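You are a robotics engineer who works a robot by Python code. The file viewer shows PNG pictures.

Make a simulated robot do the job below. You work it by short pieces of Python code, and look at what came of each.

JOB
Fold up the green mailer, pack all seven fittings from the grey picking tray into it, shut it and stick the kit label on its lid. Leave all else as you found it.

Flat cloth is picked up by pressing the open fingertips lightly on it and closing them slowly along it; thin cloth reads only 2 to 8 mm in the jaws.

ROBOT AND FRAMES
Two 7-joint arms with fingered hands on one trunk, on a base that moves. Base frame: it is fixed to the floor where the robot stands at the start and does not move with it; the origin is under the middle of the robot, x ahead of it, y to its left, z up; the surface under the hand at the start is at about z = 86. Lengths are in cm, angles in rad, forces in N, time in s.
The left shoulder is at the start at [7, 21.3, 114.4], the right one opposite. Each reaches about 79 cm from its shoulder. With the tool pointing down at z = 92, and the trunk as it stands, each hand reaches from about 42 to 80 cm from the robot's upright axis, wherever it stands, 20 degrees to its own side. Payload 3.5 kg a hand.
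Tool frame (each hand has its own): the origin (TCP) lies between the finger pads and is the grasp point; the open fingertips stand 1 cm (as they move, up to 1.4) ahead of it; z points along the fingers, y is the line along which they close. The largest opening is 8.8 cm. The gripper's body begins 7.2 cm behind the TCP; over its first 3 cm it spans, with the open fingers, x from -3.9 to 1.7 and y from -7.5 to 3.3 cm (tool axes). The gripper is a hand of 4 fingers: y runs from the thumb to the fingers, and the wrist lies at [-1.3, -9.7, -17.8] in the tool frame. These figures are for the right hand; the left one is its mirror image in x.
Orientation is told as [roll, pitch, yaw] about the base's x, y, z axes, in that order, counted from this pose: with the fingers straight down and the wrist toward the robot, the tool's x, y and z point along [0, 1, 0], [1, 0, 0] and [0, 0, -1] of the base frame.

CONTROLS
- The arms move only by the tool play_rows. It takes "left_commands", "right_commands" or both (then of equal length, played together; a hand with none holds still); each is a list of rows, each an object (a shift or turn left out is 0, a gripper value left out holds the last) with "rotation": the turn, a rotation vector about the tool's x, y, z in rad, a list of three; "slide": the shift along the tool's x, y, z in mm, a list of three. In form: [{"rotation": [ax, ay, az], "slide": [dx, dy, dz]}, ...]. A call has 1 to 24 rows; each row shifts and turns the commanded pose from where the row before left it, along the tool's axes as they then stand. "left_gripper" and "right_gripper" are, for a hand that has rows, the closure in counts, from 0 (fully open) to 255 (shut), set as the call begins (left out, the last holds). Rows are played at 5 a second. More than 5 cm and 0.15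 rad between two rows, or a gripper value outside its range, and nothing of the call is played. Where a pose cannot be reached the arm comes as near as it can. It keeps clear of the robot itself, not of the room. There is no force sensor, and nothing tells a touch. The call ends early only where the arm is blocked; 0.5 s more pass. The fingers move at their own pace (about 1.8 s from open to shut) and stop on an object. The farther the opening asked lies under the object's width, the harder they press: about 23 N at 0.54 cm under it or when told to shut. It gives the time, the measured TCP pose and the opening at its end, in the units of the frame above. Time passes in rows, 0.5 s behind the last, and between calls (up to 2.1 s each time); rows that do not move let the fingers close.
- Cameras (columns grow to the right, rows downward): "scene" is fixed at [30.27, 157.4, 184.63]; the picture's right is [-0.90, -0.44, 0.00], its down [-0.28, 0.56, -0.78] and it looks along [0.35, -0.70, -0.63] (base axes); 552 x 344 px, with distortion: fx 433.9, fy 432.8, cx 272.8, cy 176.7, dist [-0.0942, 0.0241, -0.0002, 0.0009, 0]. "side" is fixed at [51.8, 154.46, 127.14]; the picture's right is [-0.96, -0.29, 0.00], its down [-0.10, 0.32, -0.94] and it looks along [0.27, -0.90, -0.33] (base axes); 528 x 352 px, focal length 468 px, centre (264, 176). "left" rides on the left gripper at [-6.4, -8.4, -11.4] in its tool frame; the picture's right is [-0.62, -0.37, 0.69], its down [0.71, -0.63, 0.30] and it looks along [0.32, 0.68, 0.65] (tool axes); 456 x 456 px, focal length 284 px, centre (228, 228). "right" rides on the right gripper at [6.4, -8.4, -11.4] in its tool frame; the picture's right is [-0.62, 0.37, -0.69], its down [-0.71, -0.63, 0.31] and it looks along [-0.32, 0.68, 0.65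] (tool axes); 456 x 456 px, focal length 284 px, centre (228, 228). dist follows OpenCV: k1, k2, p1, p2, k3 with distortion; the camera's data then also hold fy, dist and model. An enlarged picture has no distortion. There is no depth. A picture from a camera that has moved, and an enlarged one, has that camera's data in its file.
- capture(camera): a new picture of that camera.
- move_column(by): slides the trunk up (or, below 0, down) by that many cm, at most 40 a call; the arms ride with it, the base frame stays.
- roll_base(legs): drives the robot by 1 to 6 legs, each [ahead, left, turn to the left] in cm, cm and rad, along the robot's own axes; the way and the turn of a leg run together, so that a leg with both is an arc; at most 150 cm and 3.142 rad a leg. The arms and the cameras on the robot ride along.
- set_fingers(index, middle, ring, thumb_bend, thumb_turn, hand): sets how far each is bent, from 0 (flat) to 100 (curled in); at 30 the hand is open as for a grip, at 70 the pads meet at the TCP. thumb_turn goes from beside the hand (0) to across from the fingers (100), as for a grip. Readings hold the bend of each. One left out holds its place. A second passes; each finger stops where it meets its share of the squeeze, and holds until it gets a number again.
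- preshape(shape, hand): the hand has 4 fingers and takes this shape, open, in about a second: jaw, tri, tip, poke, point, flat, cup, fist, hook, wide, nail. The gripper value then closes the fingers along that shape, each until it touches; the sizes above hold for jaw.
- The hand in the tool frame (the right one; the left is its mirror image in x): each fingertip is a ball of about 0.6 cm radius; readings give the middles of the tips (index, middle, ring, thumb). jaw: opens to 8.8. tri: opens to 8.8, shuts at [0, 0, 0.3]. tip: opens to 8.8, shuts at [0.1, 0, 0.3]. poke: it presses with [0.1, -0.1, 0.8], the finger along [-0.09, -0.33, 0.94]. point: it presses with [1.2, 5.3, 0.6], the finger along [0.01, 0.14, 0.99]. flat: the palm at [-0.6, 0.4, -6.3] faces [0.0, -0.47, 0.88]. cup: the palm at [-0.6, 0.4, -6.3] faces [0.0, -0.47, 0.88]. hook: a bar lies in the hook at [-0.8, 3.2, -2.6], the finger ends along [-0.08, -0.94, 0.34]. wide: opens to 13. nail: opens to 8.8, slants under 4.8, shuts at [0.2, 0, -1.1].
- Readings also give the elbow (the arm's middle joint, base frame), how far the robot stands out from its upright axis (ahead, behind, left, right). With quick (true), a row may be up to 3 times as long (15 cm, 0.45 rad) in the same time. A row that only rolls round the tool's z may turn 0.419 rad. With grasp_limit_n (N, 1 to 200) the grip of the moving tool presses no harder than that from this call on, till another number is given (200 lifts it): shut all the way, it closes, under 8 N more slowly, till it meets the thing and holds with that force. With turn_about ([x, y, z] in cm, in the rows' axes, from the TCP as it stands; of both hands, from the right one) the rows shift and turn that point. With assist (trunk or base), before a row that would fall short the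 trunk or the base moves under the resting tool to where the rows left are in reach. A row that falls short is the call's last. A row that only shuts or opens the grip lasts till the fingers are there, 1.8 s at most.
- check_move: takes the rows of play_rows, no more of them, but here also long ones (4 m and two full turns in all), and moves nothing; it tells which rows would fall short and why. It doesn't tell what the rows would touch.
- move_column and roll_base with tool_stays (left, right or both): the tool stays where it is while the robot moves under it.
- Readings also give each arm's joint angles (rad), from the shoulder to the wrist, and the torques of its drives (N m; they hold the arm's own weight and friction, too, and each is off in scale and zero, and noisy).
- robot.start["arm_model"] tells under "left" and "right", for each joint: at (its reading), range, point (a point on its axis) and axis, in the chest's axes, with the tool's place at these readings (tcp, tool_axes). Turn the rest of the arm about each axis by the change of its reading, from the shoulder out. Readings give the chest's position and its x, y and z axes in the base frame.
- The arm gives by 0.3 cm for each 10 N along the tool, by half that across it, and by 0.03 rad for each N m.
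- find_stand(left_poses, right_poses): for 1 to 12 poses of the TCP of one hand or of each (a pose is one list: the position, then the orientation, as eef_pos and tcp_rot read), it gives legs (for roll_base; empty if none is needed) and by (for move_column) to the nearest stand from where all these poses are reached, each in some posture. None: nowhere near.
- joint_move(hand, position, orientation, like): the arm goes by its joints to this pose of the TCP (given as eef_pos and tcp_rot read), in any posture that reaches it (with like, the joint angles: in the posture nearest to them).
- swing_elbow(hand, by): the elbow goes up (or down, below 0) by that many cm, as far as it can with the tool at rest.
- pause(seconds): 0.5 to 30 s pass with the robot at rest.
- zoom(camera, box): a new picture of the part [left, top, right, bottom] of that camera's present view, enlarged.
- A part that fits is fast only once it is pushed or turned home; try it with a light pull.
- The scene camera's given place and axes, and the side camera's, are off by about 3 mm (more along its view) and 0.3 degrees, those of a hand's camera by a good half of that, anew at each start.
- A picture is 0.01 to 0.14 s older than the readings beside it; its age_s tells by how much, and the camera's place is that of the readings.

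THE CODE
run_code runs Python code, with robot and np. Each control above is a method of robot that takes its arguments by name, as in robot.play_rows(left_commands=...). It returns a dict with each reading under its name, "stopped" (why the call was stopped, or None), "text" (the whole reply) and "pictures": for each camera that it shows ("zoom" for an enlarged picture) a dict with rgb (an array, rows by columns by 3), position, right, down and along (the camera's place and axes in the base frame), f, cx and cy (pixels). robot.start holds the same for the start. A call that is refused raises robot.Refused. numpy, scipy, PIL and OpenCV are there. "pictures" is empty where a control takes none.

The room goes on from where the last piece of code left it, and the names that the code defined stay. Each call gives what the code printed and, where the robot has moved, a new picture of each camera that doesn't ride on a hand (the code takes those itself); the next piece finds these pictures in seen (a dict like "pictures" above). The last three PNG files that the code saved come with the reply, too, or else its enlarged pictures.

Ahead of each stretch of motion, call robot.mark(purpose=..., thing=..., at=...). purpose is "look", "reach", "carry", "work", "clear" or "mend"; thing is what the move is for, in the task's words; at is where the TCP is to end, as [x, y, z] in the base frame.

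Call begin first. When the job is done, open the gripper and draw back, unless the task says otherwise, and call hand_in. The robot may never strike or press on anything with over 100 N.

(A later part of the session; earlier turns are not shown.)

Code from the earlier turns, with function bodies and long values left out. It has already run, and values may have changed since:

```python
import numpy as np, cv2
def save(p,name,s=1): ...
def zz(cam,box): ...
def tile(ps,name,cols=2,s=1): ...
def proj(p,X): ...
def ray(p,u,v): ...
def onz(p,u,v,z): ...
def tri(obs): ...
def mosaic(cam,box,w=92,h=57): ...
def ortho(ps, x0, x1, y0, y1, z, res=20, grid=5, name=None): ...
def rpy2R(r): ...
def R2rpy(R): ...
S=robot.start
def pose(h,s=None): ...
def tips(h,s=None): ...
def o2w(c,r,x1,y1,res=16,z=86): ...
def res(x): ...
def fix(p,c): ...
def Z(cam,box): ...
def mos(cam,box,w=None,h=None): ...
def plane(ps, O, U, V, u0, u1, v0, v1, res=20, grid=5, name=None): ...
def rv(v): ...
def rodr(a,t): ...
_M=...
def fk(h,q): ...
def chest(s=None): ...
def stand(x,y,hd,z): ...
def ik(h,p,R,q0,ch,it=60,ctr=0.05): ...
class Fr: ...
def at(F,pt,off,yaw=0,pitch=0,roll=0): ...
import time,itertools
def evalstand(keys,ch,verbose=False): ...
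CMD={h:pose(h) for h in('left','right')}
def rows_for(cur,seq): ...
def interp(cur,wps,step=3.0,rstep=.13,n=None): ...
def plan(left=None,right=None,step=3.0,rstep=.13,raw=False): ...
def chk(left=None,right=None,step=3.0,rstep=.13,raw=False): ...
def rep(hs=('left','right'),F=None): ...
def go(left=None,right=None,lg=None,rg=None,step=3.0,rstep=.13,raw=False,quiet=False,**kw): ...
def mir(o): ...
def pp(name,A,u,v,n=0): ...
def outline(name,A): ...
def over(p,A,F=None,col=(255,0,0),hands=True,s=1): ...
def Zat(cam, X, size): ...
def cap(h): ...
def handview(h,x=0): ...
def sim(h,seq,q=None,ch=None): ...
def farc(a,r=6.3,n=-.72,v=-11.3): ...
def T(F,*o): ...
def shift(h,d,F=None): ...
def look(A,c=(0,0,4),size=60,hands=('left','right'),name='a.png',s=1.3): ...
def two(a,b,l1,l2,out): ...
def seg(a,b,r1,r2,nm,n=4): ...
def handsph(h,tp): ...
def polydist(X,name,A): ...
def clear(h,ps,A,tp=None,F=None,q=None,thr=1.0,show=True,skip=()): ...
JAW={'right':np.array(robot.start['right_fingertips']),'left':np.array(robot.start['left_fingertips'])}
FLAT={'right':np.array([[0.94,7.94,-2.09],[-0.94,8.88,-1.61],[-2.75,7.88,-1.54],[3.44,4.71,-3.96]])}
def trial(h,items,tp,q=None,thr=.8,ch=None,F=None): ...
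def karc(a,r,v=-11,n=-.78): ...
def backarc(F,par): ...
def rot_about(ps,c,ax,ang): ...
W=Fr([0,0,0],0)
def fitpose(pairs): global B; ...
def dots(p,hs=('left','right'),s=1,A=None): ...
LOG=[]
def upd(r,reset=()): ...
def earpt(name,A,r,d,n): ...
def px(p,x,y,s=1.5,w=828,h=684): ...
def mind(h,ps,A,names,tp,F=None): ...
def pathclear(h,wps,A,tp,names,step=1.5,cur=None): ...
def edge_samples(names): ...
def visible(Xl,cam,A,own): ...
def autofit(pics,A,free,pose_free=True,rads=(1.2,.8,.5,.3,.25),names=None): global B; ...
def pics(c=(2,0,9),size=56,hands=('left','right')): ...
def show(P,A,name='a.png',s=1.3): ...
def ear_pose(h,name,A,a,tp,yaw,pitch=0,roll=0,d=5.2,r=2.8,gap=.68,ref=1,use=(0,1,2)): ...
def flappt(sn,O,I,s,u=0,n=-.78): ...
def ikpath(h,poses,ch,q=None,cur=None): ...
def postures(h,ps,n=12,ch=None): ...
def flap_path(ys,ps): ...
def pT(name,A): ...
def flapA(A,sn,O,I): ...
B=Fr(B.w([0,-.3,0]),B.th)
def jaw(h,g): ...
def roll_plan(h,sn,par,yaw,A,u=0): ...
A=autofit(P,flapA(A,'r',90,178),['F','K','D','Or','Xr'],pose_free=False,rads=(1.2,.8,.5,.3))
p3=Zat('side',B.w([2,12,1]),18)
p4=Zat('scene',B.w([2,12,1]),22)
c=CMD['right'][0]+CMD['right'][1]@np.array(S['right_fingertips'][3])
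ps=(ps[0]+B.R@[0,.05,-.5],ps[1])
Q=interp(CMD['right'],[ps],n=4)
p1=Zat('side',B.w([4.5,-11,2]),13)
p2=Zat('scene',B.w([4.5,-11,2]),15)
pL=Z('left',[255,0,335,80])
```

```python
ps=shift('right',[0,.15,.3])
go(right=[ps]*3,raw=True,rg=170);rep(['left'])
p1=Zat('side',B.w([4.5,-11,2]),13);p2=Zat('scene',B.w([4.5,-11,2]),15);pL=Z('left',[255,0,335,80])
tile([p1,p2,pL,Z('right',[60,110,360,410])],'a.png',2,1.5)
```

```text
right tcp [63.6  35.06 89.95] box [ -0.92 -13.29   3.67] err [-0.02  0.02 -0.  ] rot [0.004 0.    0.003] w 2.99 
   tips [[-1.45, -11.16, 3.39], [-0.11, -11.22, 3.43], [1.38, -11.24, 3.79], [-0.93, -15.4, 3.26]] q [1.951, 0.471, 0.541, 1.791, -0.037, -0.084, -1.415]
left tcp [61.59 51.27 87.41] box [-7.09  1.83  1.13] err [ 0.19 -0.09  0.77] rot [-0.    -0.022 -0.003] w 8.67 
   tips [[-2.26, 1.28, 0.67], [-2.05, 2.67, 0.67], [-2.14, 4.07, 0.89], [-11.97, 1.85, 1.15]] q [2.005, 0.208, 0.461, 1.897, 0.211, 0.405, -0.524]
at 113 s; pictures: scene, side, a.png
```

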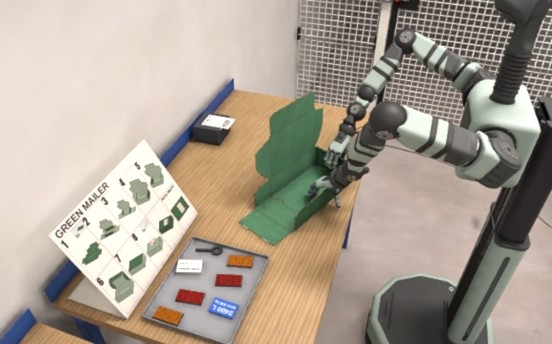

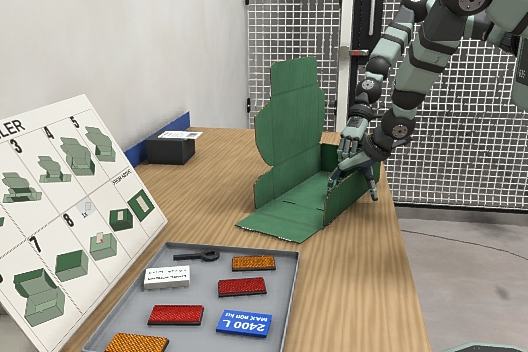

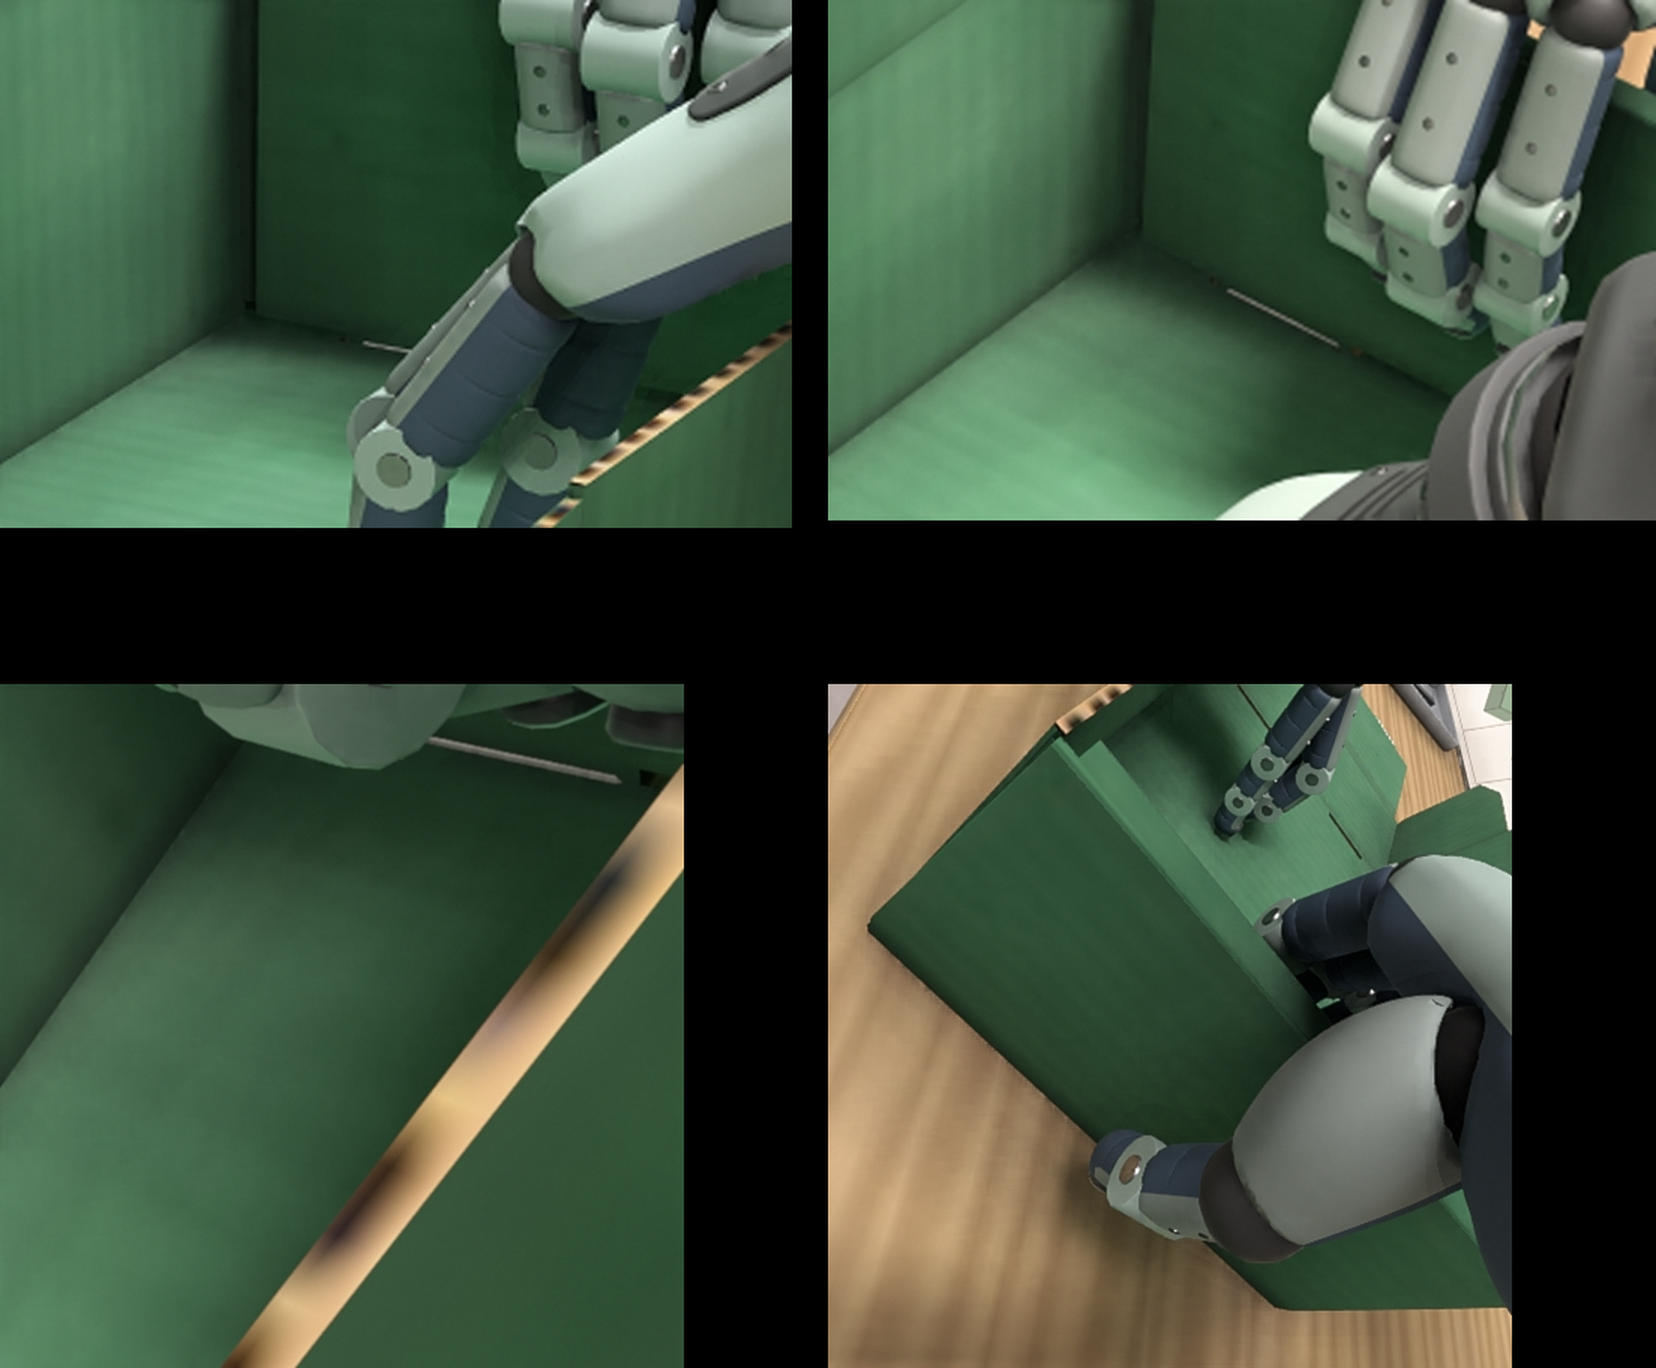

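```python
A=flapA({**A,'Ker':90,'Fer':90},'r',90,180)
P=pics((0,0,6),50);A=autofit(P,A,['F','K','D','Kel','Fel','Ol','Wl','Wr'],rads=(1,.6,.4,.3))
p3=Zat('side',B.w([2,12,1]),18);p4=Zat('scene',B.w([2,12,1]),22)
tile([over(p3,A),over(p4,A)]+[over(p,A) for p in P[2:]],'a.png',2,1.5)
FL=FLAT['left']
def inside(X): return (X[0]-56.5+.133*(X[1]-18.9))/np.hypot(1,.133)
def place(y,yaw,over_=3.6):
    F=Fr([60,y,86.28],np.radians(yaw));d=inside(F.w([-7.6,28.95,0]))+over_
    return Fr([60-d*np.hypot(1,.133),y,86.28],np.radians(yaw))
def leftkeys(F):
    K=[at(F,[11.4,18.3,3],FL[1],-92),at(F,[4,9,2.8],FL[1],-60),at(F,[-11.5,21,3],FL[1],-88),at(F,[-3.8,9.5,2.8],FL[1],-100),at(F,[-9.6,29.5,-1.6],FL[1],-70,10),at(F,[-3.5,25,6],FL[1],-78,9),at(F,[0,14,12.6],JAW['left'][1],-90,32),at(F,[0,7.3,9],JAW['left'][1],-90,25),at(F,[-.9,12.4,3.5],[0,0,0],-90,0)]
    return K
def rightkeys(F): return [at(B,[-8.3,-3,5.5],[0,0,0],0),at(F,[-8.3,-3,5.5],[0,0,0],0),at(F,[-7,-1.5,.6],[0,0,0],0,-3)]
qL0=np.array([1.8,.7,-.6,1.6,-.1,-.3,1.5]);qR0=np.array([2.0,-.2,.5,1.9,.3,.4,-.4])
print(_M['left']['rg'][:,0],S['left_joint angles'],S['right_joint angles'])
```

```text
pose [ 0.12 -0.57 -0.01] [67.93 47.06 86.28] -15.15 {'F': np.float64(91.0), 'K': np.float64(86.5), 'D': np.float64(0.1), 'Kel': np.float64(0.4), 'Fel': np.float64(-0.8), 'Ol': np.float64(1.3), 'Wl': np.float64(0.3), 'Wr': np.float64(-9.5)} n 1485 med 0.4
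[-1.15192 -0.40143 -2.56563  0.03491 -1.46608 -2.00713 -3.00197] [2.005, 0.208, 0.461, 1.897, 0.211, 0.405, -0.524] [1.951, 0.471, 0.541, 1.791, -0.037, -0.084, -1.415]
at 113 s; pictures: a.png
```

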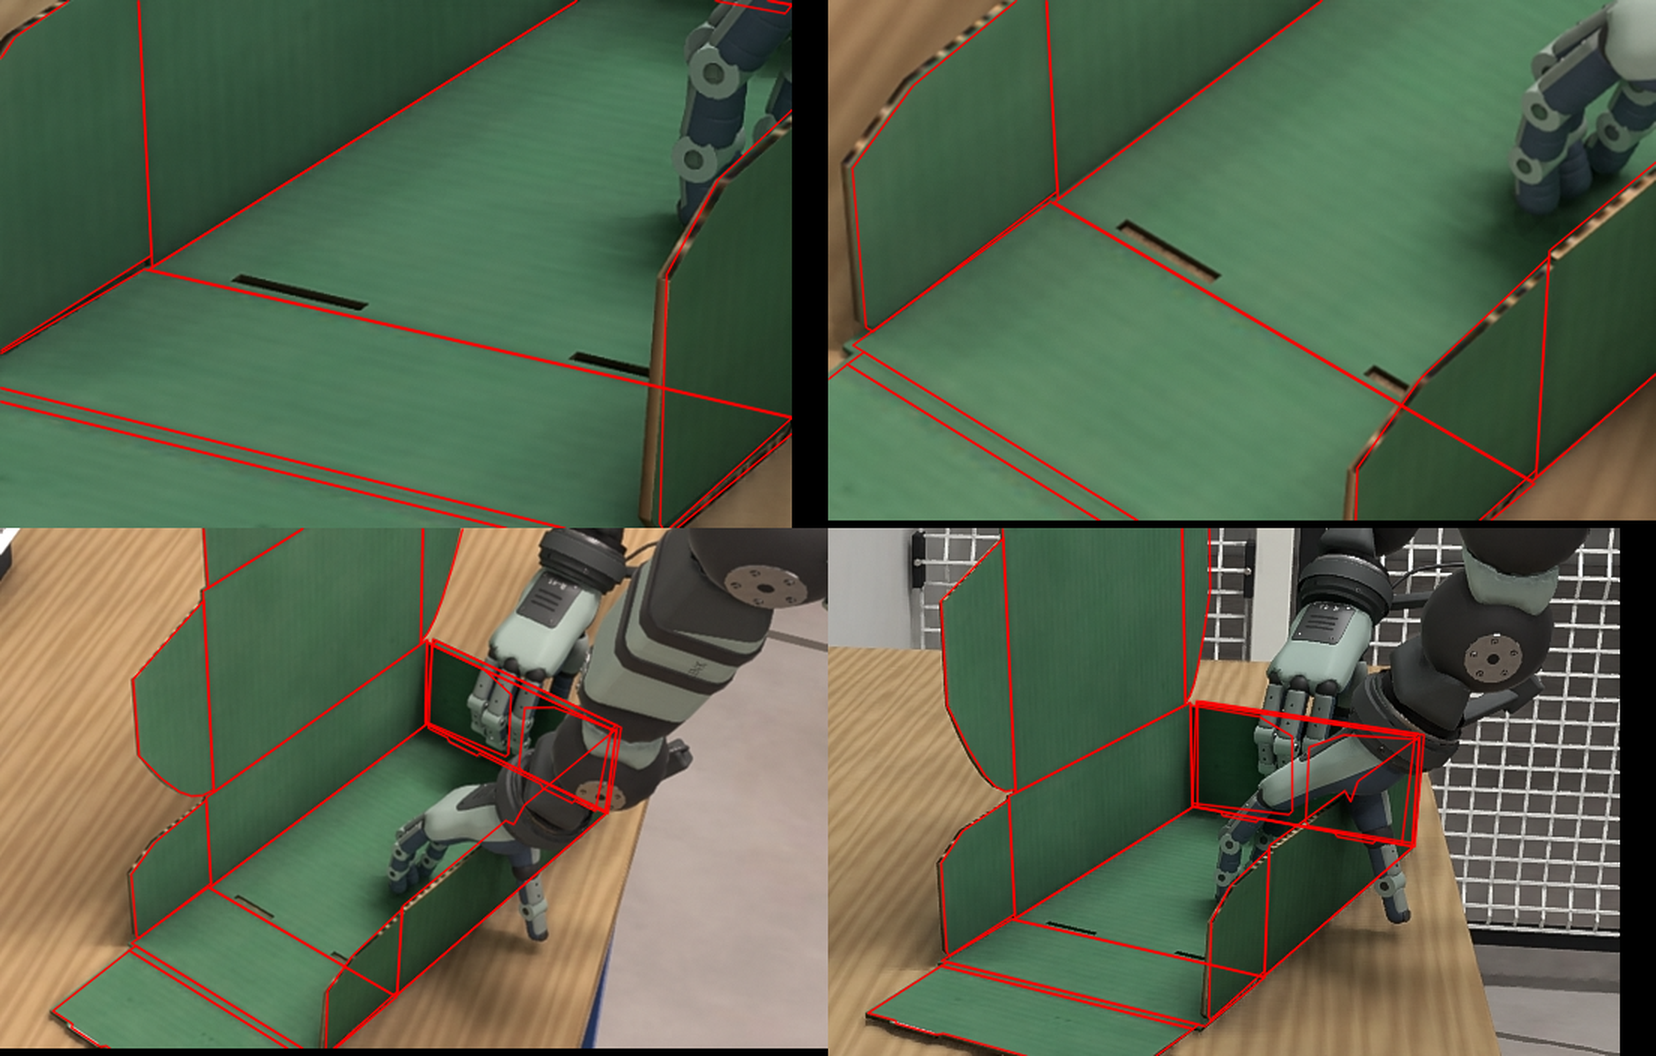

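```python
qL0=np.array([1.8,.66,-.5,1.3,0,-.67,1.7]);qR0=np.array([2.0,.2,-.46,1.9,-.2,.4,.5])
def ikm(h,poses,ch,q):
    o=[];qs=[]
    for ps in poses:
        q,e,m,pts=ik(h,*ps,q,ch,45);o.append(round(float(m),2) if e<.3 else -round(float(e),1));qs.append(q)
    return o,qs
out=[];t=time.time()
for by,byaw in[(46,24),(46,30),(52,27)]:
    F=place(by,byaw)
    for x,y,hd in[(13.7,34.8,9),(7,35,9),(9,42,9),(12,46,5),(8,36,16),(9,46,9),(14,50,0),(12,42,9)]:
        ch=stand(x,y,np.radians(hd),121.3)
        l,ql=ikm('left',leftkeys(F),ch,qL0);r_,qr=ikm('right',rightkeys(F),ch,qR0)
        out.append((min(l+r_),by,byaw,F.O[:2].round(1),(x,y,hd),l,r_,round(max(q[1] for q in ql),2)))
out.sort(key=lambda t:-t[0])
for o in out[:12]:print(o)
```

```text
(-5.4, 52, 27, array([65.4, 52. ]), (12, 42, 9), [-5.4, 0.62, 0.35, 0.79, 0.52, 0.57, 0.78, 0.8, 0.83], [0.21, 0.53, 0.59], np.float64(1.7))
(-6.4, 46, 24, array([64.9, 46. ]), (13.7, 34.8, 9), [-6.4, 0.58, 0.38, 0.77, 0.64, 0.67, 0.67, 0.8, 0.79], [0.03, 0.49, 0.52], np.float64(1.13))
(-9.1, 52, 27, array([65.4, 52. ]), (9, 46, 9), [-9.1, 0.72, 0.35, 0.88, 0.46, 0.54, 0.82, 0.89, 0.88], [0.32, 0.55, 0.67], np.float64(1.54))
(-11.3, 46, 24, array([64.9, 46. ]), (9, 42, 9), [-11.3, 0.72, 0.37, 0.89, 0.49, 0.56, 0.85, 0.92, 0.8], [0.23, 0.49, 0.66], np.float64(1.44))
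(-12.6, 52, 27, array([65.4, 52. ]), (13.7, 34.8, 9), [-12.6, 0.64, 0.5, 0.86, 0.59, 0.59, 0.65, 0.77, 0.86], [0.03, 0.44, 0.41], np.float64(1.1))
(-14.7, 52, 27, array([65.4, 52. ]), (9, 42, 9), [-14.7, 0.73, 0.43, 0.74, 0.61, 0.68, 0.67, 0.81, 0.73], [0.23, 0.63, 0.59], np.float64(0.95))
(-22.9, 46, 30, array([67.5, 46. ]), (7, 35, 9), [-22.9, 0.61, 0.51, 0.69, 0.63, 0.73, 0.67, 0.82, 0.71], [0.08, 0.63, 0.58], np.float64(0.89))
(-26.6, 46, 30, array([67.5, 46. ]), (8, 36, 16), [-26.6, 0.62, 0.53, 0.64, 0.62, 0.74, 0.72, 0.81, 0.58], [0.2, 0.64, 0.71], np.float64(0.82))
(-26.7, 46, 24, array([64.9, 46. ]), (7, 35, 9), [-26.7, 0.7, 0.6, 0.72, 0.65, 0.72, 0.67, 0.81, 0.73], [0.08, 0.6, 0.55], np.float64(0.92))
(-30.1, 46, 24, array([64.9, 46. ]), (8, 36, 16), [-30.1, 0.51, 0.62, 0.59, 0.69, 0.77, 0.68, 0.82, 0.59], [0.2, 0.53, 0.67], np.float64(0.77))
(-31.7, 52, 27, array([65.4, 52. ]), (8, 36, 16), [-30.9, -31.7, -19.0, -11.2, -22.7, -17.8, -10.3, -11.7, -12.7], [0.2, 0.58, 0.56], np.float64(1.26))
(-41.4, 46, 24, array([64.9, 46. ]), (12, 42, 9), [-3.7, -41.4, -28.2, -22.5, -24.0, -27.4, -26.0, -25.8, -25.9], [0.21, 0.38, 0.55], np.float64(1.6))
at 113 s; pictures: none, as the robot has not moved
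```

```python
qr=np.array([1.808,0.656,0.51,1.283,0.012,-0.674,-1.691]);pR,RR,_,_=fk('right',qr)
Mx=np.diag([1,-1,1.]);best=[]
for sg in itertools.product([1,-1],repeat=5):
    q=qr*np.array([1,1,sg[0],sg[1],sg[2],sg[3],sg[4]]);p,R,_,_=fk('left',q)
    best.append((np.linalg.norm(p-Mx@pR)+20*np.linalg.norm(R-Mx@RR@np.diag([-1,1,1])),q))
best.sort(key=lambda t:t[0]);print(best[:2])
qL0=best[0][1];MIR=np.sign(qL0/qr);qR0=np.array(S['left_joint angles'])*MIR
out=[]
for by,byaw in[(46,24),(46,30),(52,27)]:
    F=place(by,byaw)
    for x,y,hd in[(13.7,34.8,9),(7,35,9),(9,42,9),(12,46,5),(8,36,16),(9,46,9),(14,50,0),(12,42,9)]:
        ch=stand(x,y,np.radians(hd),121.3)
        l,ql=ikm('left',leftkeys(F),ch,qL0);r_,qr_=ikm('right',rightkeys(F),ch,qR0)
        out.append((min(l+r_),by,byaw,F.O[:2].round(1),(x,y,hd),l,r_,round(max(q[1] for q in ql),2),round(ql[0][3],2)))
out.sort(key=lambda t:-t[0])
for o in out[:12]:print(o)
```

```text
[(np.float64(0.4060660529055223), array([ 1.808,  0.656,  0.51 ,  1.283,  0.012, -0.674, -1.691])), (np.float64(1.4240119554479451), array([ 1.808,  0.656,  0.51 ,  1.283, -0.012, -0.674, -1.691]))]
(0.34, 52, 27, array([65.4, 52. ]), (9, 46, 9), [0.92, 0.7, 0.34, 0.87, 0.47, 0.54, 0.83, 0.91, 0.72], [0.34, 0.55, 0.68], np.float64(1.18), np.float64(0.96))
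(0.31, 46, 24, array([64.9, 46. ]), (9, 46, 9), [0.86, 0.71, 0.31, 0.82, 0.4, 0.47, 0.8, 0.9, 0.66], [0.34, 0.43, 0.59], np.float64(1.13), np.float64(1.03))
(0.26, 46, 30, array([67.5, 46. ]), (9, 46, 9), [0.9, 0.74, 0.26, 0.83, 0.31, 0.38, 0.74, 0.89, 0.67], [0.34, 0.57, 0.71], np.float64(1.15), np.float64(1.14))
(0.25, 46, 24, array([64.9, 46. ]), (9, 42, 9), [0.87, 0.72, 0.36, 0.87, 0.5, 0.57, 0.84, 0.94, 0.69], [0.25, 0.49, 0.66], np.float64(1.13), np.float64(0.9))
(0.25, 46, 30, array([67.5, 46. ]), (9, 42, 9), [0.94, 0.73, 0.3, 0.88, 0.38, 0.45, 0.8, 0.91, 0.72], [0.25, 0.61, 0.74], np.float64(1.21), np.float64(1.04))
(0.25, 52, 27, array([65.4, 52. ]), (9, 42, 9), [0.74, 0.73, 0.42, 0.92, 0.59, 0.66, 0.73, 0.85, 0.75], [0.25, 0.63, 0.59], np.float64(1.12), np.float64(0.77))
(0.21, 46, 24, array([64.9, 46. ]), (12, 42, 9), [0.97, 0.59, 0.27, 0.75, 0.44, 0.48, 0.75, 0.8, 0.7], [0.21, 0.38, 0.55], np.float64(1.16), np.float64(1.13))
(0.21, 46, 30, array([67.5, 46. ]), (12, 42, 9), [1.01, 0.61, 0.21, 0.75, 0.32, 0.37, 0.68, 0.78, 0.75], [0.21, 0.5, 0.65], np.float64(1.32), np.float64(1.23))
(0.21, 52, 27, array([65.4, 52. ]), (12, 46, 5), [1.12, 0.52, 0.21, 0.67, 0.41, 0.44, 0.66, 0.72, 0.74], [0.26, 0.51, 0.63], np.float64(1.14), np.float64(1.25))
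(0.21, 52, 27, array([65.4, 52. ]), (12, 42, 9), [0.98, 0.6, 0.33, 0.78, 0.54, 0.59, 0.68, 0.81, 0.76], [0.21, 0.53, 0.59], np.float64(1.12), np.float64(1.02))
(0.17, 46, 24, array([64.9, 46. ]), (12, 46, 5), [1.03, 0.53, 0.17, 0.67, 0.33, 0.35, 0.63, 0.7, 0.71], [0.26, 0.38, 0.54], np.float64(1.25), np.float64(1.31))
(0.12, 46, 30, array([67.5, 46. ]), (12, 46, 5), [1.07, 0.55, 0.12, 0.66, 0.23, 0.25, 0.56, 0.68, 0.77], [0.26, 0.51, 0.66], np.float64(1.41), np.float64(1.4))
at 113 s; pictures: none, as the robot has not moved
```

```python
F2=place(52,27);print(F2.O)
hd=S['robot x, y, heading'][2];xy=np.array(S['robot x, y, heading'][:2]);tgt=np.array([9.,45.]);d=tgt-xy
leg=[float(d@[np.cos(hd),np.sin(hd)]),float(d@[-np.sin(hd),np.cos(hd)]),0.];print(leg);D3=np.r_[d,0]
wl=[shift('left',[0,0,5]),shift('left',[0,2,10]),(np.array([60,66,100.]),W.ori(-35)),(np.array([57,75,99.]),W.ori(-58))]
pr_=at(B,[-8.3,-3,11.5],[0,0,0],0)
wr=[shift('right',[0,.3,4]),at(B,[-.9,-12.6,11],[0,0,0],80),(pr_[0]-D3,B.ori(5))]
robot.mark(purpose='clear',thing='green mailer',at=[float(v) for v in wr[-1][0]])
r=chk(wl,wr,step=3)
if 'short' not in r['text']:
    go(wl,wr,step=3,rg=120)
    robot.mark(purpose='reach',thing='green mailer front wall',at=[float(v) for v in B.w([-8.3,-3,5.3])])
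    r=upd(robot.roll_base(legs=[leg]),reset=('left','right'));print(r['stopped'],r['robot x, y, heading']);rep()
    P=pics((0,0,6),56,hands=('right',));A=autofit(P,A,['F','K','D','Or'],rads=(1,.6,.4,.3));show(P,A)
```

```text
[65.40888055 52.         86.28      ]
[-3.053157518063355, 10.835360131065935, 0.0]
check 13 rows: every row is in reach
left fingertips at the last pose, as now bent (base frame): [[59.0, 70.7, 98.9], [60.3, 71.3, 98.9], [61.5, 72.0, 99.1], [54.3, 79.3, 99.1]]
right fingertips at the last pose, as now bent (base frame): [[66.0, 36.2, 97.4], [65.6, 34.9, 97.4], [65.5, 33.5, 97.8], [61.7, 36.5, 97.6]]
left tcp [56.89 75.04 99.27] box [-17.97  24.12  12.99] err [-0.12  0.01  0.27] rot [-0.001 -0.002  0.003] w 8.68 
   tips [[-14.75, 20.45, 12.69], [-13.66, 21.34, 12.69], [-12.8, 22.44, 12.91], [-21.56, 27.41, 12.85]] q [2.436, 0.775, -0.014, 1.642, -0.119, -0.719, -1.639]
right tcp [63.78 36.11 97.7 ] box [ -1.14 -11.65  11.42] err [-0.07 -0.02 -0.08] rot [ 0.002  0.    -0.005] w 4.47 
   tips [[1.77, -10.92, 10.98], [1.79, -12.28, 11.01], [1.85, -13.74, 11.49], [-4.12, -11.93, 11.29]] q [2.183, -0.005, 0.826, 1.916, 1.052, 0.185, 0.579]
None [8.81, 45.21, 0.158]
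left tcp [52.   85.52 99.26] box [-25.43  32.96  12.98] err [0. 0. 0.] rot [0. 0. 0.] w 8.68 
   tips [[-22.21, 29.29, 12.68], [-21.12, 30.18, 12.68], [-20.25, 31.29, 12.9], [-29.03, 36.24, 12.84]] q [2.436, 0.773, -0.014, 1.642, -0.119, -0.717, -1.639]
right tcp [59.26 46.69 97.71] box [-8.27 -2.62 11.43] err [0. 0. 0.] rot [0. 0. 0.] w 4.47 
   tips [[-5.36, -1.88, 10.99], [-5.34, -3.25, 11.02], [-5.27, -4.71, 11.5], [-11.25, -2.9, 11.3]] q [2.183, -0.003, 0.826, 1.915, 1.051, 0.183, 0.576]
pose [-0.1   0.18 -0.35] [67.88 47.26 86.28] -15.51 {'F': np.float64(89.0), 'K': np.float64(87.1), 'D': np.float64(-0.5), 'Or': np.float64(90.0)} n 1405 med 0.38
at 119 s; pictures: scene, side, a.png
```

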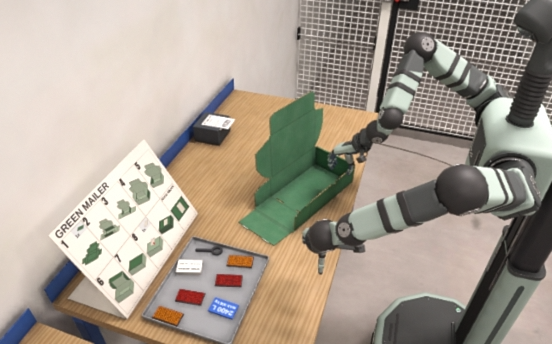

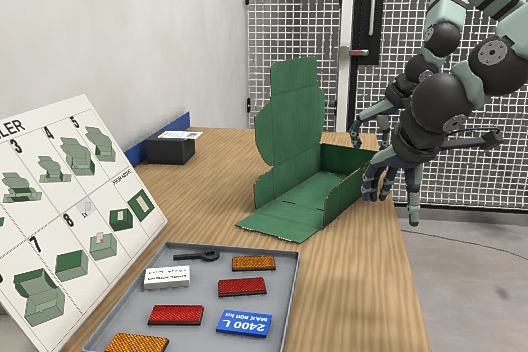

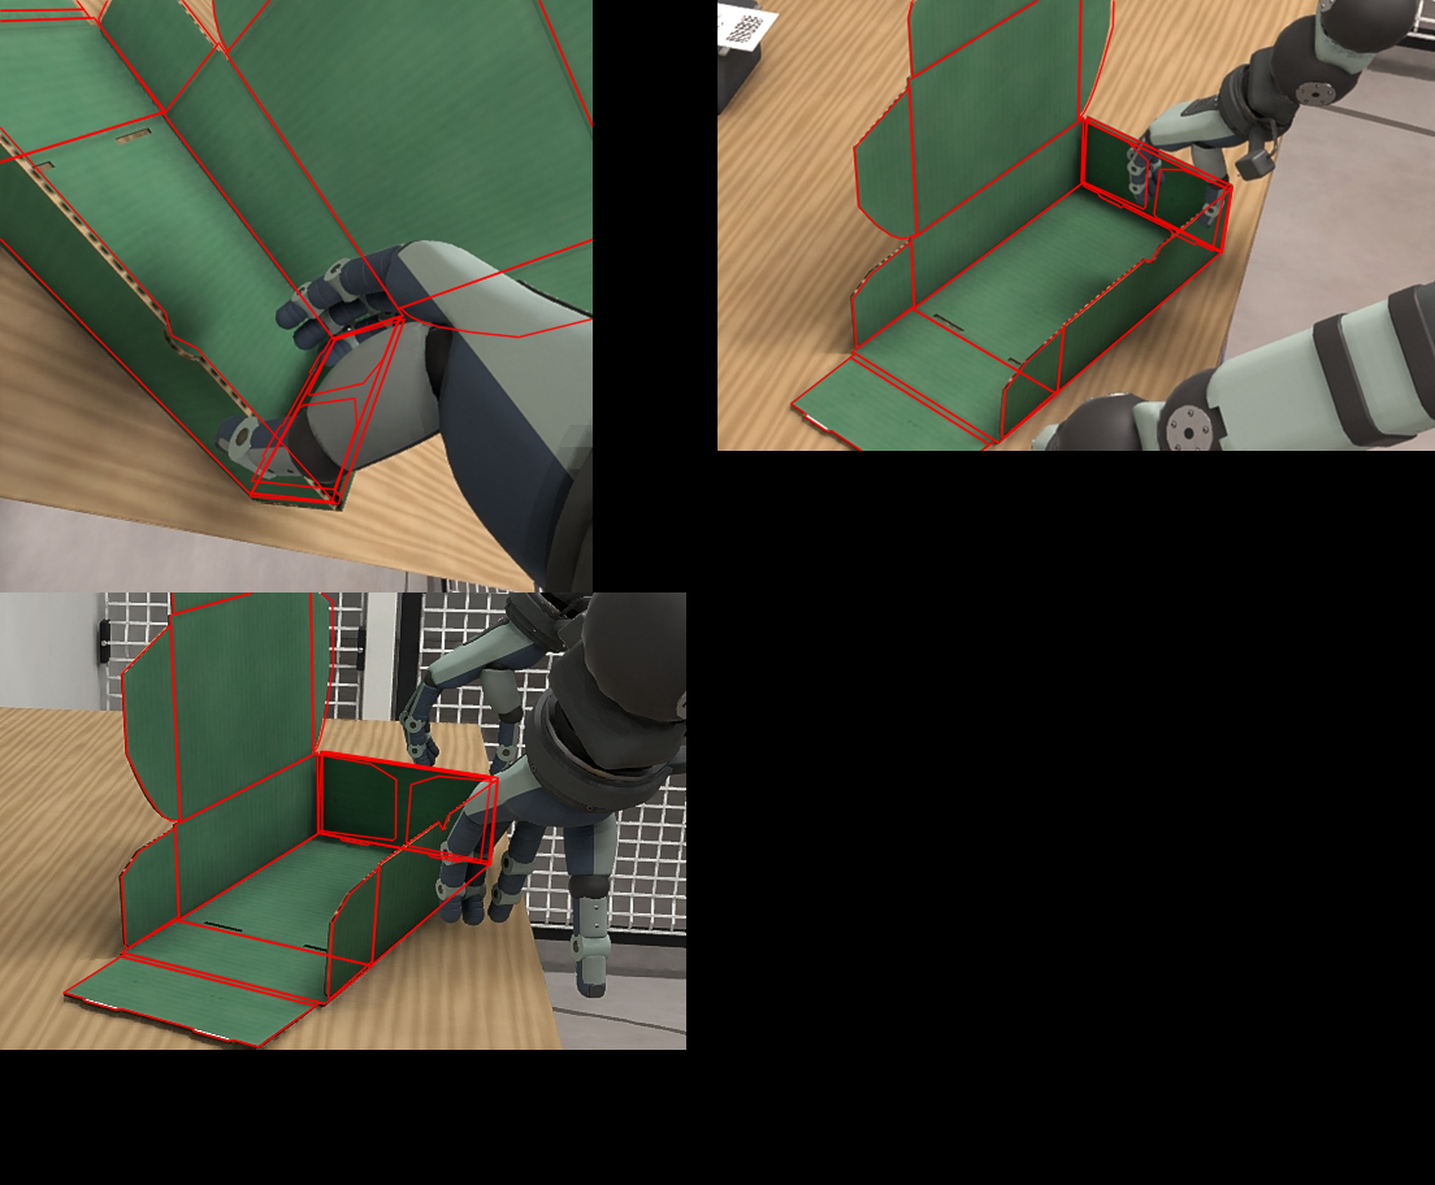

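```python
mt=mos('scene',[135,228,280,344]);mt2=mos('side',[80,235,310,352])
a=ortho(mt,60,98,76,120,87.0,res=20,grid=2);b=ortho(mt2,60,98,76,120,87.0,res=20,grid=2)
tile([a,b],'a.png',2)
```

```text
at 119 s; pictures: a.png
```

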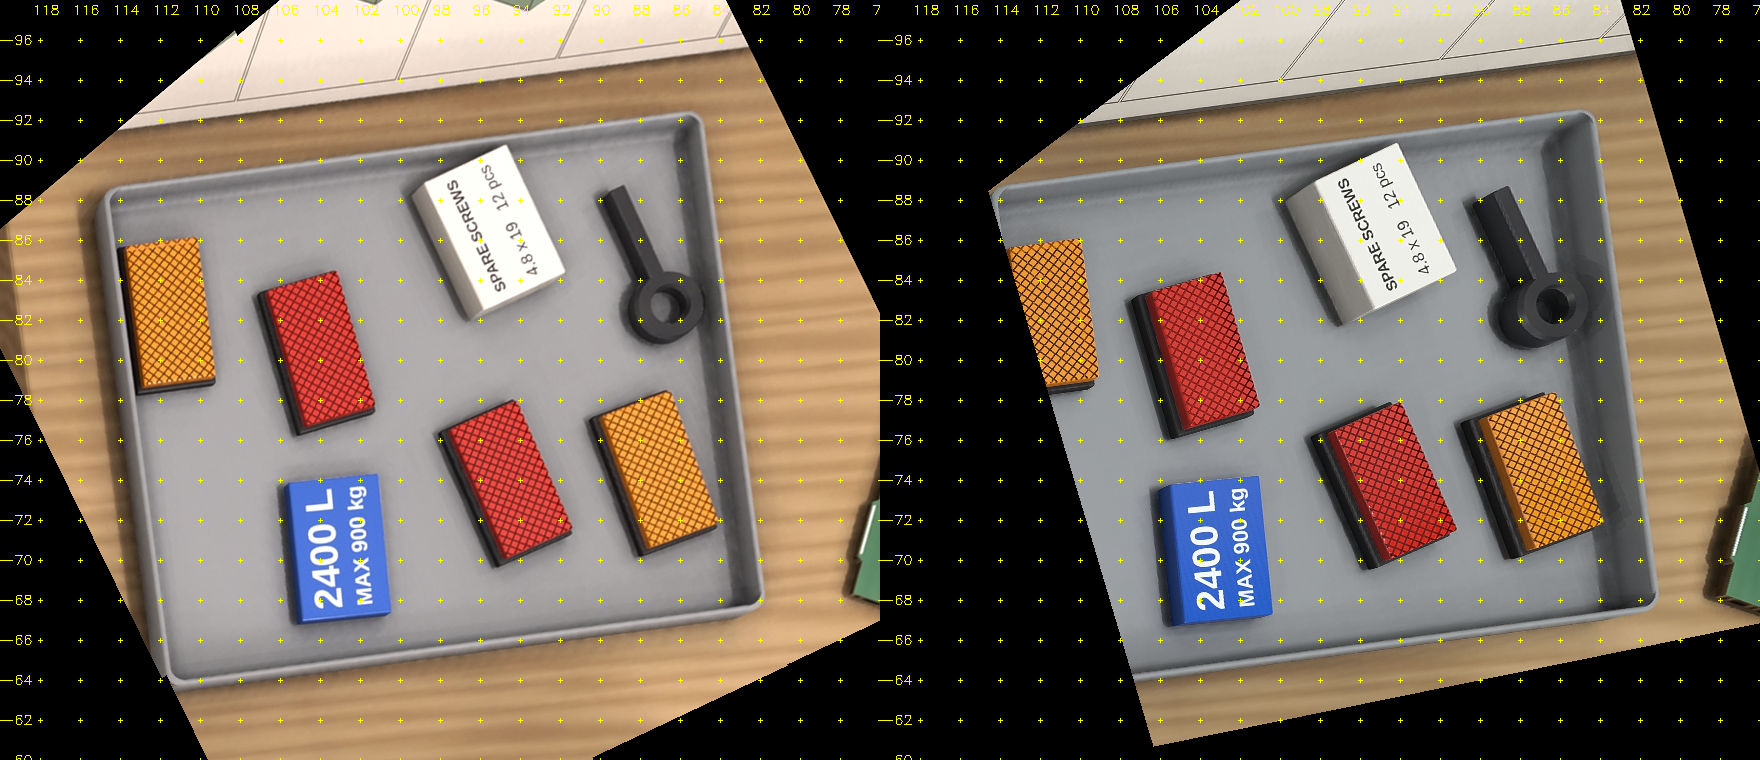

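```python
import inspect
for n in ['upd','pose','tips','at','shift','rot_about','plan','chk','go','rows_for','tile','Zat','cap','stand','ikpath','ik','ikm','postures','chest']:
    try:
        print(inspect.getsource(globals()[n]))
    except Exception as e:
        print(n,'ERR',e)
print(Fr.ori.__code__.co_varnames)
look(A,size=70)
```

```text
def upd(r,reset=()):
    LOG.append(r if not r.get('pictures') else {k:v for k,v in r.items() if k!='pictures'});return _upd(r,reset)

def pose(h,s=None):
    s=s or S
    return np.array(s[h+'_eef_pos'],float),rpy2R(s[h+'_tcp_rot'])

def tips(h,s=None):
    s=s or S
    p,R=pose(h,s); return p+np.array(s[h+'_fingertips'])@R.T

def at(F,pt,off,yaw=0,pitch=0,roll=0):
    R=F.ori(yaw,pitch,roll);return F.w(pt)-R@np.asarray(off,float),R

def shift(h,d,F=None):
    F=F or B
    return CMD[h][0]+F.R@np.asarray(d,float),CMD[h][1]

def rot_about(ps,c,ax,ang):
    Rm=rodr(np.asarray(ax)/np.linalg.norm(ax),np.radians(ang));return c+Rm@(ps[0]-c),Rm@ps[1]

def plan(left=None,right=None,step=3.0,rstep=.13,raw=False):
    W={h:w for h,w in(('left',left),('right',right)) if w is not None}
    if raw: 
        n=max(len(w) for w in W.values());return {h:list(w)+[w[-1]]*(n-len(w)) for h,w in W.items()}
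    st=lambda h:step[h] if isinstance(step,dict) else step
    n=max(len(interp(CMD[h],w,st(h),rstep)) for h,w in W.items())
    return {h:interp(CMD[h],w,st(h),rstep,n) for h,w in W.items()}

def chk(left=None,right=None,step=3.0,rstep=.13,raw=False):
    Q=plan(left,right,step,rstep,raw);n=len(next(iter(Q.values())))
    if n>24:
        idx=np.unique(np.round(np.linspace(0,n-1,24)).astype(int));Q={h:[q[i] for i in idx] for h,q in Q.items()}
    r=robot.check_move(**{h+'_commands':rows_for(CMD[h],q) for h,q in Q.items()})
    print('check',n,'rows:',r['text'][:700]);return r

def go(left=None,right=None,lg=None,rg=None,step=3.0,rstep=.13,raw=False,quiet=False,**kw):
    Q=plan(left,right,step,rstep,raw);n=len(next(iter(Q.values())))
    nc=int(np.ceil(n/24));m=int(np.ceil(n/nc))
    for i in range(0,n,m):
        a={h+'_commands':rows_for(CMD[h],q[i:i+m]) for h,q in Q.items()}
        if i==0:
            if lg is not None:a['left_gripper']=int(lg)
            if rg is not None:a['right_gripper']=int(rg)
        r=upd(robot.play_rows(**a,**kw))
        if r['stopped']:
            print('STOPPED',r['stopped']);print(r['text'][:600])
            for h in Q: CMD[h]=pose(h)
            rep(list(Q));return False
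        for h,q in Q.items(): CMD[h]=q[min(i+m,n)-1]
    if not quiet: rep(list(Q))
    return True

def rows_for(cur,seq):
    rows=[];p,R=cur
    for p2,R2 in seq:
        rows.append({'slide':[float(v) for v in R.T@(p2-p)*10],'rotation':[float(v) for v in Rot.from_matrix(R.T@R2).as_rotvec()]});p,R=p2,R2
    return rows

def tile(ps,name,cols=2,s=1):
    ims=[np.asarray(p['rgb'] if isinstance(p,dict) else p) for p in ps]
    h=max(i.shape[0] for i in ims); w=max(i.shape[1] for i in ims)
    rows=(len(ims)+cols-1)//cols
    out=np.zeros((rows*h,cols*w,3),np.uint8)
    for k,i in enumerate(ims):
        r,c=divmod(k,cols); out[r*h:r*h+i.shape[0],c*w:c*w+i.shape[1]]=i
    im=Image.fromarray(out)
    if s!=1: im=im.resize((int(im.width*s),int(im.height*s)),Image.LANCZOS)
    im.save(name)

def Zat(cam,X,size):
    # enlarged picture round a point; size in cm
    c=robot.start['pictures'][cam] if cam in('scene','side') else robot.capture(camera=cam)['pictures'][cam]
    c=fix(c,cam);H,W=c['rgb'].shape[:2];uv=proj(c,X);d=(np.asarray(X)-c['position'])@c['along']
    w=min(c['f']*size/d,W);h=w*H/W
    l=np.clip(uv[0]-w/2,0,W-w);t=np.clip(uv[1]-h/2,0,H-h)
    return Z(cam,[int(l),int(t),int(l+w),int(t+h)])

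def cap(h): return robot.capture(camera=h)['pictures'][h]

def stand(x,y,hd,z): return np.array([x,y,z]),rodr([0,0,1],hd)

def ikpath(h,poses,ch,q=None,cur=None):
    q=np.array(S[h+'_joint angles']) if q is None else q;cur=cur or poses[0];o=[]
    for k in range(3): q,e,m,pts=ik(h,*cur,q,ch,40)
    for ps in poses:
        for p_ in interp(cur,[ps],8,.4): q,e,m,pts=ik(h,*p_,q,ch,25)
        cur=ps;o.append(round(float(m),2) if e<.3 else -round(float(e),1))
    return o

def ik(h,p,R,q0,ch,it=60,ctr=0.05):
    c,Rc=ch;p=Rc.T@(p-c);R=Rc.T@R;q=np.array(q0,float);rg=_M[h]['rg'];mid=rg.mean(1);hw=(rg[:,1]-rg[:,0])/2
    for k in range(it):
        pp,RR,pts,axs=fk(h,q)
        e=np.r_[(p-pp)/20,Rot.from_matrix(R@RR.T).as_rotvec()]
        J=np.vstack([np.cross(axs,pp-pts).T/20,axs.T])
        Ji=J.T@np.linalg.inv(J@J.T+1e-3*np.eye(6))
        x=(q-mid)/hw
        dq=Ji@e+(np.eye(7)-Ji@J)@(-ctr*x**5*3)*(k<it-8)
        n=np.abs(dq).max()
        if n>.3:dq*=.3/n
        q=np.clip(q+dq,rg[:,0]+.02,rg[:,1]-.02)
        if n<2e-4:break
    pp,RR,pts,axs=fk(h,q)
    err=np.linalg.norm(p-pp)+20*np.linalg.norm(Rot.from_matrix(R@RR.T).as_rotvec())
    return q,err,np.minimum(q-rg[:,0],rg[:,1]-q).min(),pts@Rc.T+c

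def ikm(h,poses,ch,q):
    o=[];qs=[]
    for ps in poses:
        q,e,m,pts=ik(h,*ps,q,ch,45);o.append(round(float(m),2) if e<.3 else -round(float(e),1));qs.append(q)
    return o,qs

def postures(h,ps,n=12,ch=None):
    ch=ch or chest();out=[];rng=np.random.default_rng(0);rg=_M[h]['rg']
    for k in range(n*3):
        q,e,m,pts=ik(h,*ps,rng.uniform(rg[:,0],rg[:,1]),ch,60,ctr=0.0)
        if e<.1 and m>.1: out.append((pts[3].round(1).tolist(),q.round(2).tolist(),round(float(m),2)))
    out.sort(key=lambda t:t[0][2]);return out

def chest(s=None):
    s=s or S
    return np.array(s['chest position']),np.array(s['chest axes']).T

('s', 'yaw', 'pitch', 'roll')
at 119 s; pictures: a.png
```

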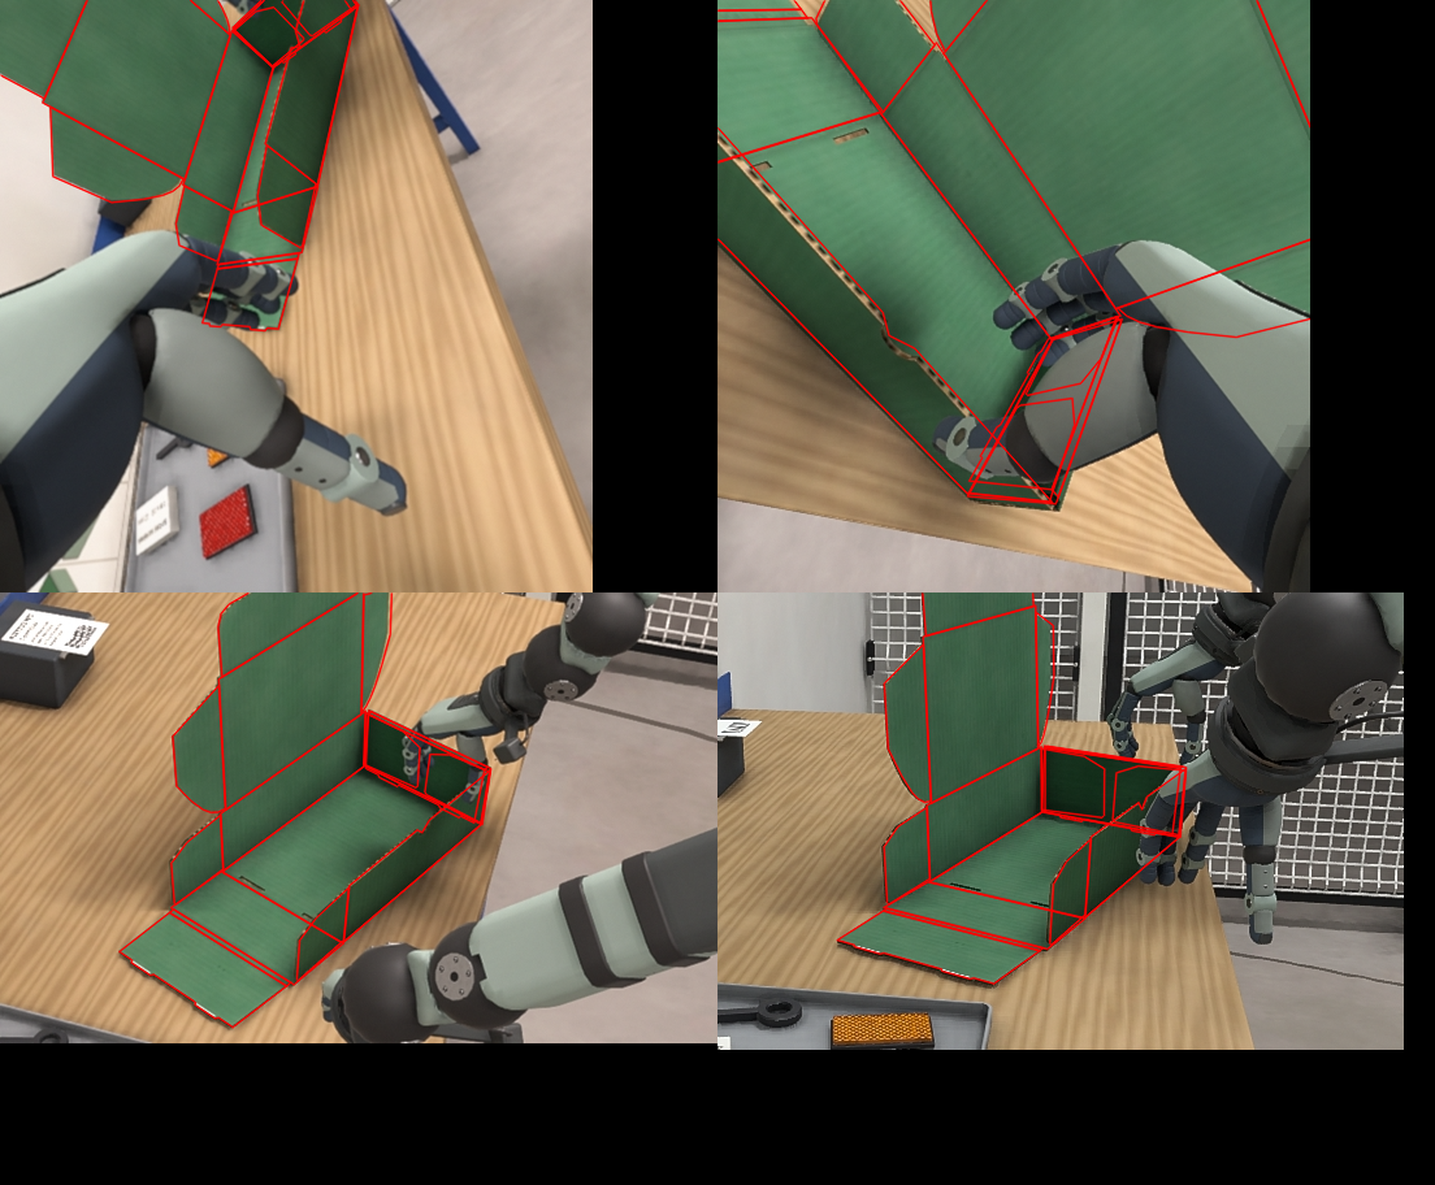

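```python
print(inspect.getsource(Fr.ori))
for k in range(len(LOG)-1,0,-6):
    r=LOG[k]
    if 'left_eef_pos' in r:
        p,R=pose('left',r);print(k,r.get('time'),B.l(p).round(1),np.degrees(r['left_tcp_rot']).round(0),r['left_grip_width'])
    if k<len(LOG)-60:break
h='right'
pin=lambda F,w=5.3:at(F,(-8.3,-2.5,w),(0,0,0),5,0)
def Fi(x,y,a): return Fr(np.array([x,y,86.28]),np.radians(a))
path=[Fi(67.6,47.3,-8),Fi(67.0,47.6,3),Fi(66.4,48.6,13),Fi(65.8,50.3,21),F2]
for F in [B]+path:
    c=[F.w(x)[:2].round(1) for x in [(8,29.3,0),(-8,29.3,0),(-8.2,-13.3,0),(8.2,-13.3,0)]]
    print(np.degrees(F.th).round(0),c,[round(float(inside(F.w(x))),1) for x in [(-8,29.3,0),(-8.2,12.7,0),(-8.2,-13.3,0)]])
wp=[pin(B)]+[pin(F,5.55) for F in path]
chk(right=wp,step=2.5)
print(ikpath('right',wp,chest(),cur=CMD['right']))
```

```text
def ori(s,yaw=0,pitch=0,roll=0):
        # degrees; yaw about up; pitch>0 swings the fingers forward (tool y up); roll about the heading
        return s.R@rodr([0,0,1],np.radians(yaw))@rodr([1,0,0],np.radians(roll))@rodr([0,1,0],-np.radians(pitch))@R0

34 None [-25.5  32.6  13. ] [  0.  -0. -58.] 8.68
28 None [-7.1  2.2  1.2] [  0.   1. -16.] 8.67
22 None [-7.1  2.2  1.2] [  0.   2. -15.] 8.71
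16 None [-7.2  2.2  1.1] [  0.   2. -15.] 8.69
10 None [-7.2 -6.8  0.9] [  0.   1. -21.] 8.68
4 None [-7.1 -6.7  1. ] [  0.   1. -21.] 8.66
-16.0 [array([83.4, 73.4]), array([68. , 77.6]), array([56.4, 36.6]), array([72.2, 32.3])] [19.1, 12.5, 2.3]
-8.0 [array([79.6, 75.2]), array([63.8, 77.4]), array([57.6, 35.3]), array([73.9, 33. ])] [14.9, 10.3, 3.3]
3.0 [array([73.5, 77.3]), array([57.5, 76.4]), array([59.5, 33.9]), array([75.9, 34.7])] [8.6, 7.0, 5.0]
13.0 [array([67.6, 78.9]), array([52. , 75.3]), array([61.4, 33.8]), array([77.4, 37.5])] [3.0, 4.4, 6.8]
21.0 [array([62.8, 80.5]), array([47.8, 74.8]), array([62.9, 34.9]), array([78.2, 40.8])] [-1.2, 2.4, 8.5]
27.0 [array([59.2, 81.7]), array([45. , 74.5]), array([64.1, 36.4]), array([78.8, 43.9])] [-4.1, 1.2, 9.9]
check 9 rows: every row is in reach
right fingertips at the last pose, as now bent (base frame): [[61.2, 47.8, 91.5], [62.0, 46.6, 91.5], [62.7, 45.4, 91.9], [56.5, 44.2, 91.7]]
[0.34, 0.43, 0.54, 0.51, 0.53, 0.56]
at 119 s; pictures: scene, side
```

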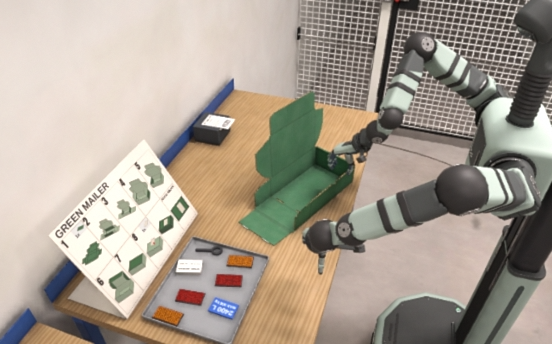

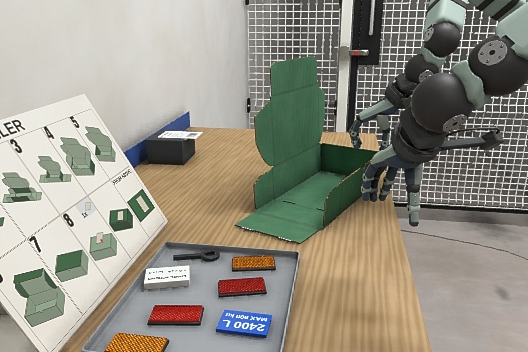

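```python
robot.mark(purpose='reach',thing='green mailer (front wall)',at=pin(B)[0].round(1).tolist())
go(right=[pin(B)],step=2.2)
go(right=[pin(B)],rg=255,grasp_limit_n=200)
upd(robot.pause(seconds=.5));rep(['right'])
look(A,size=70)
```

```text
right tcp [59.06 46.83 91.59] box [-8.39 -2.77  5.31] err [-0.09 -0.27  0.01] rot [ 0.003 -0.001  0.004] w 4.47 
   tips [[-5.48, -2.01, 4.87], [-5.45, -3.38, 4.9], [-5.37, -4.84, 5.38], [-11.36, -3.08, 5.18]] q [2.03, -0.075, 0.747, 1.843, 1.009, 0.295, 0.613]
right tcp [59.09 46.84 91.62] box [-8.36 -2.76  5.34] err [-0.06 -0.26  0.04] rot [ 0.003 -0.001  0.006] w 0.0 
   tips [[-8.15, -2.28, 5.03], [-8.16, -3.82, 5.11], [-8.22, -5.14, 5.36], [-9.2, -2.68, 5.14]] q [2.032, -0.073, 0.747, 1.843, 1.007, 0.297, 0.609]
right tcp [59.09 46.83 91.63] box [-8.36 -2.77  5.35] err [-0.06 -0.27  0.05] rot [ 0.003 -0.001  0.006] w 0.0 
   tips [[-8.15, -2.29, 5.04], [-8.2, -3.71, 5.21], [-8.21, -5.15, 5.37], [-9.2, -2.69, 5.15]] q [2.032, -0.073, 0.747, 1.843, 1.007, 0.297, 0.609]
at 124 s; pictures: scene, side, a.png
```

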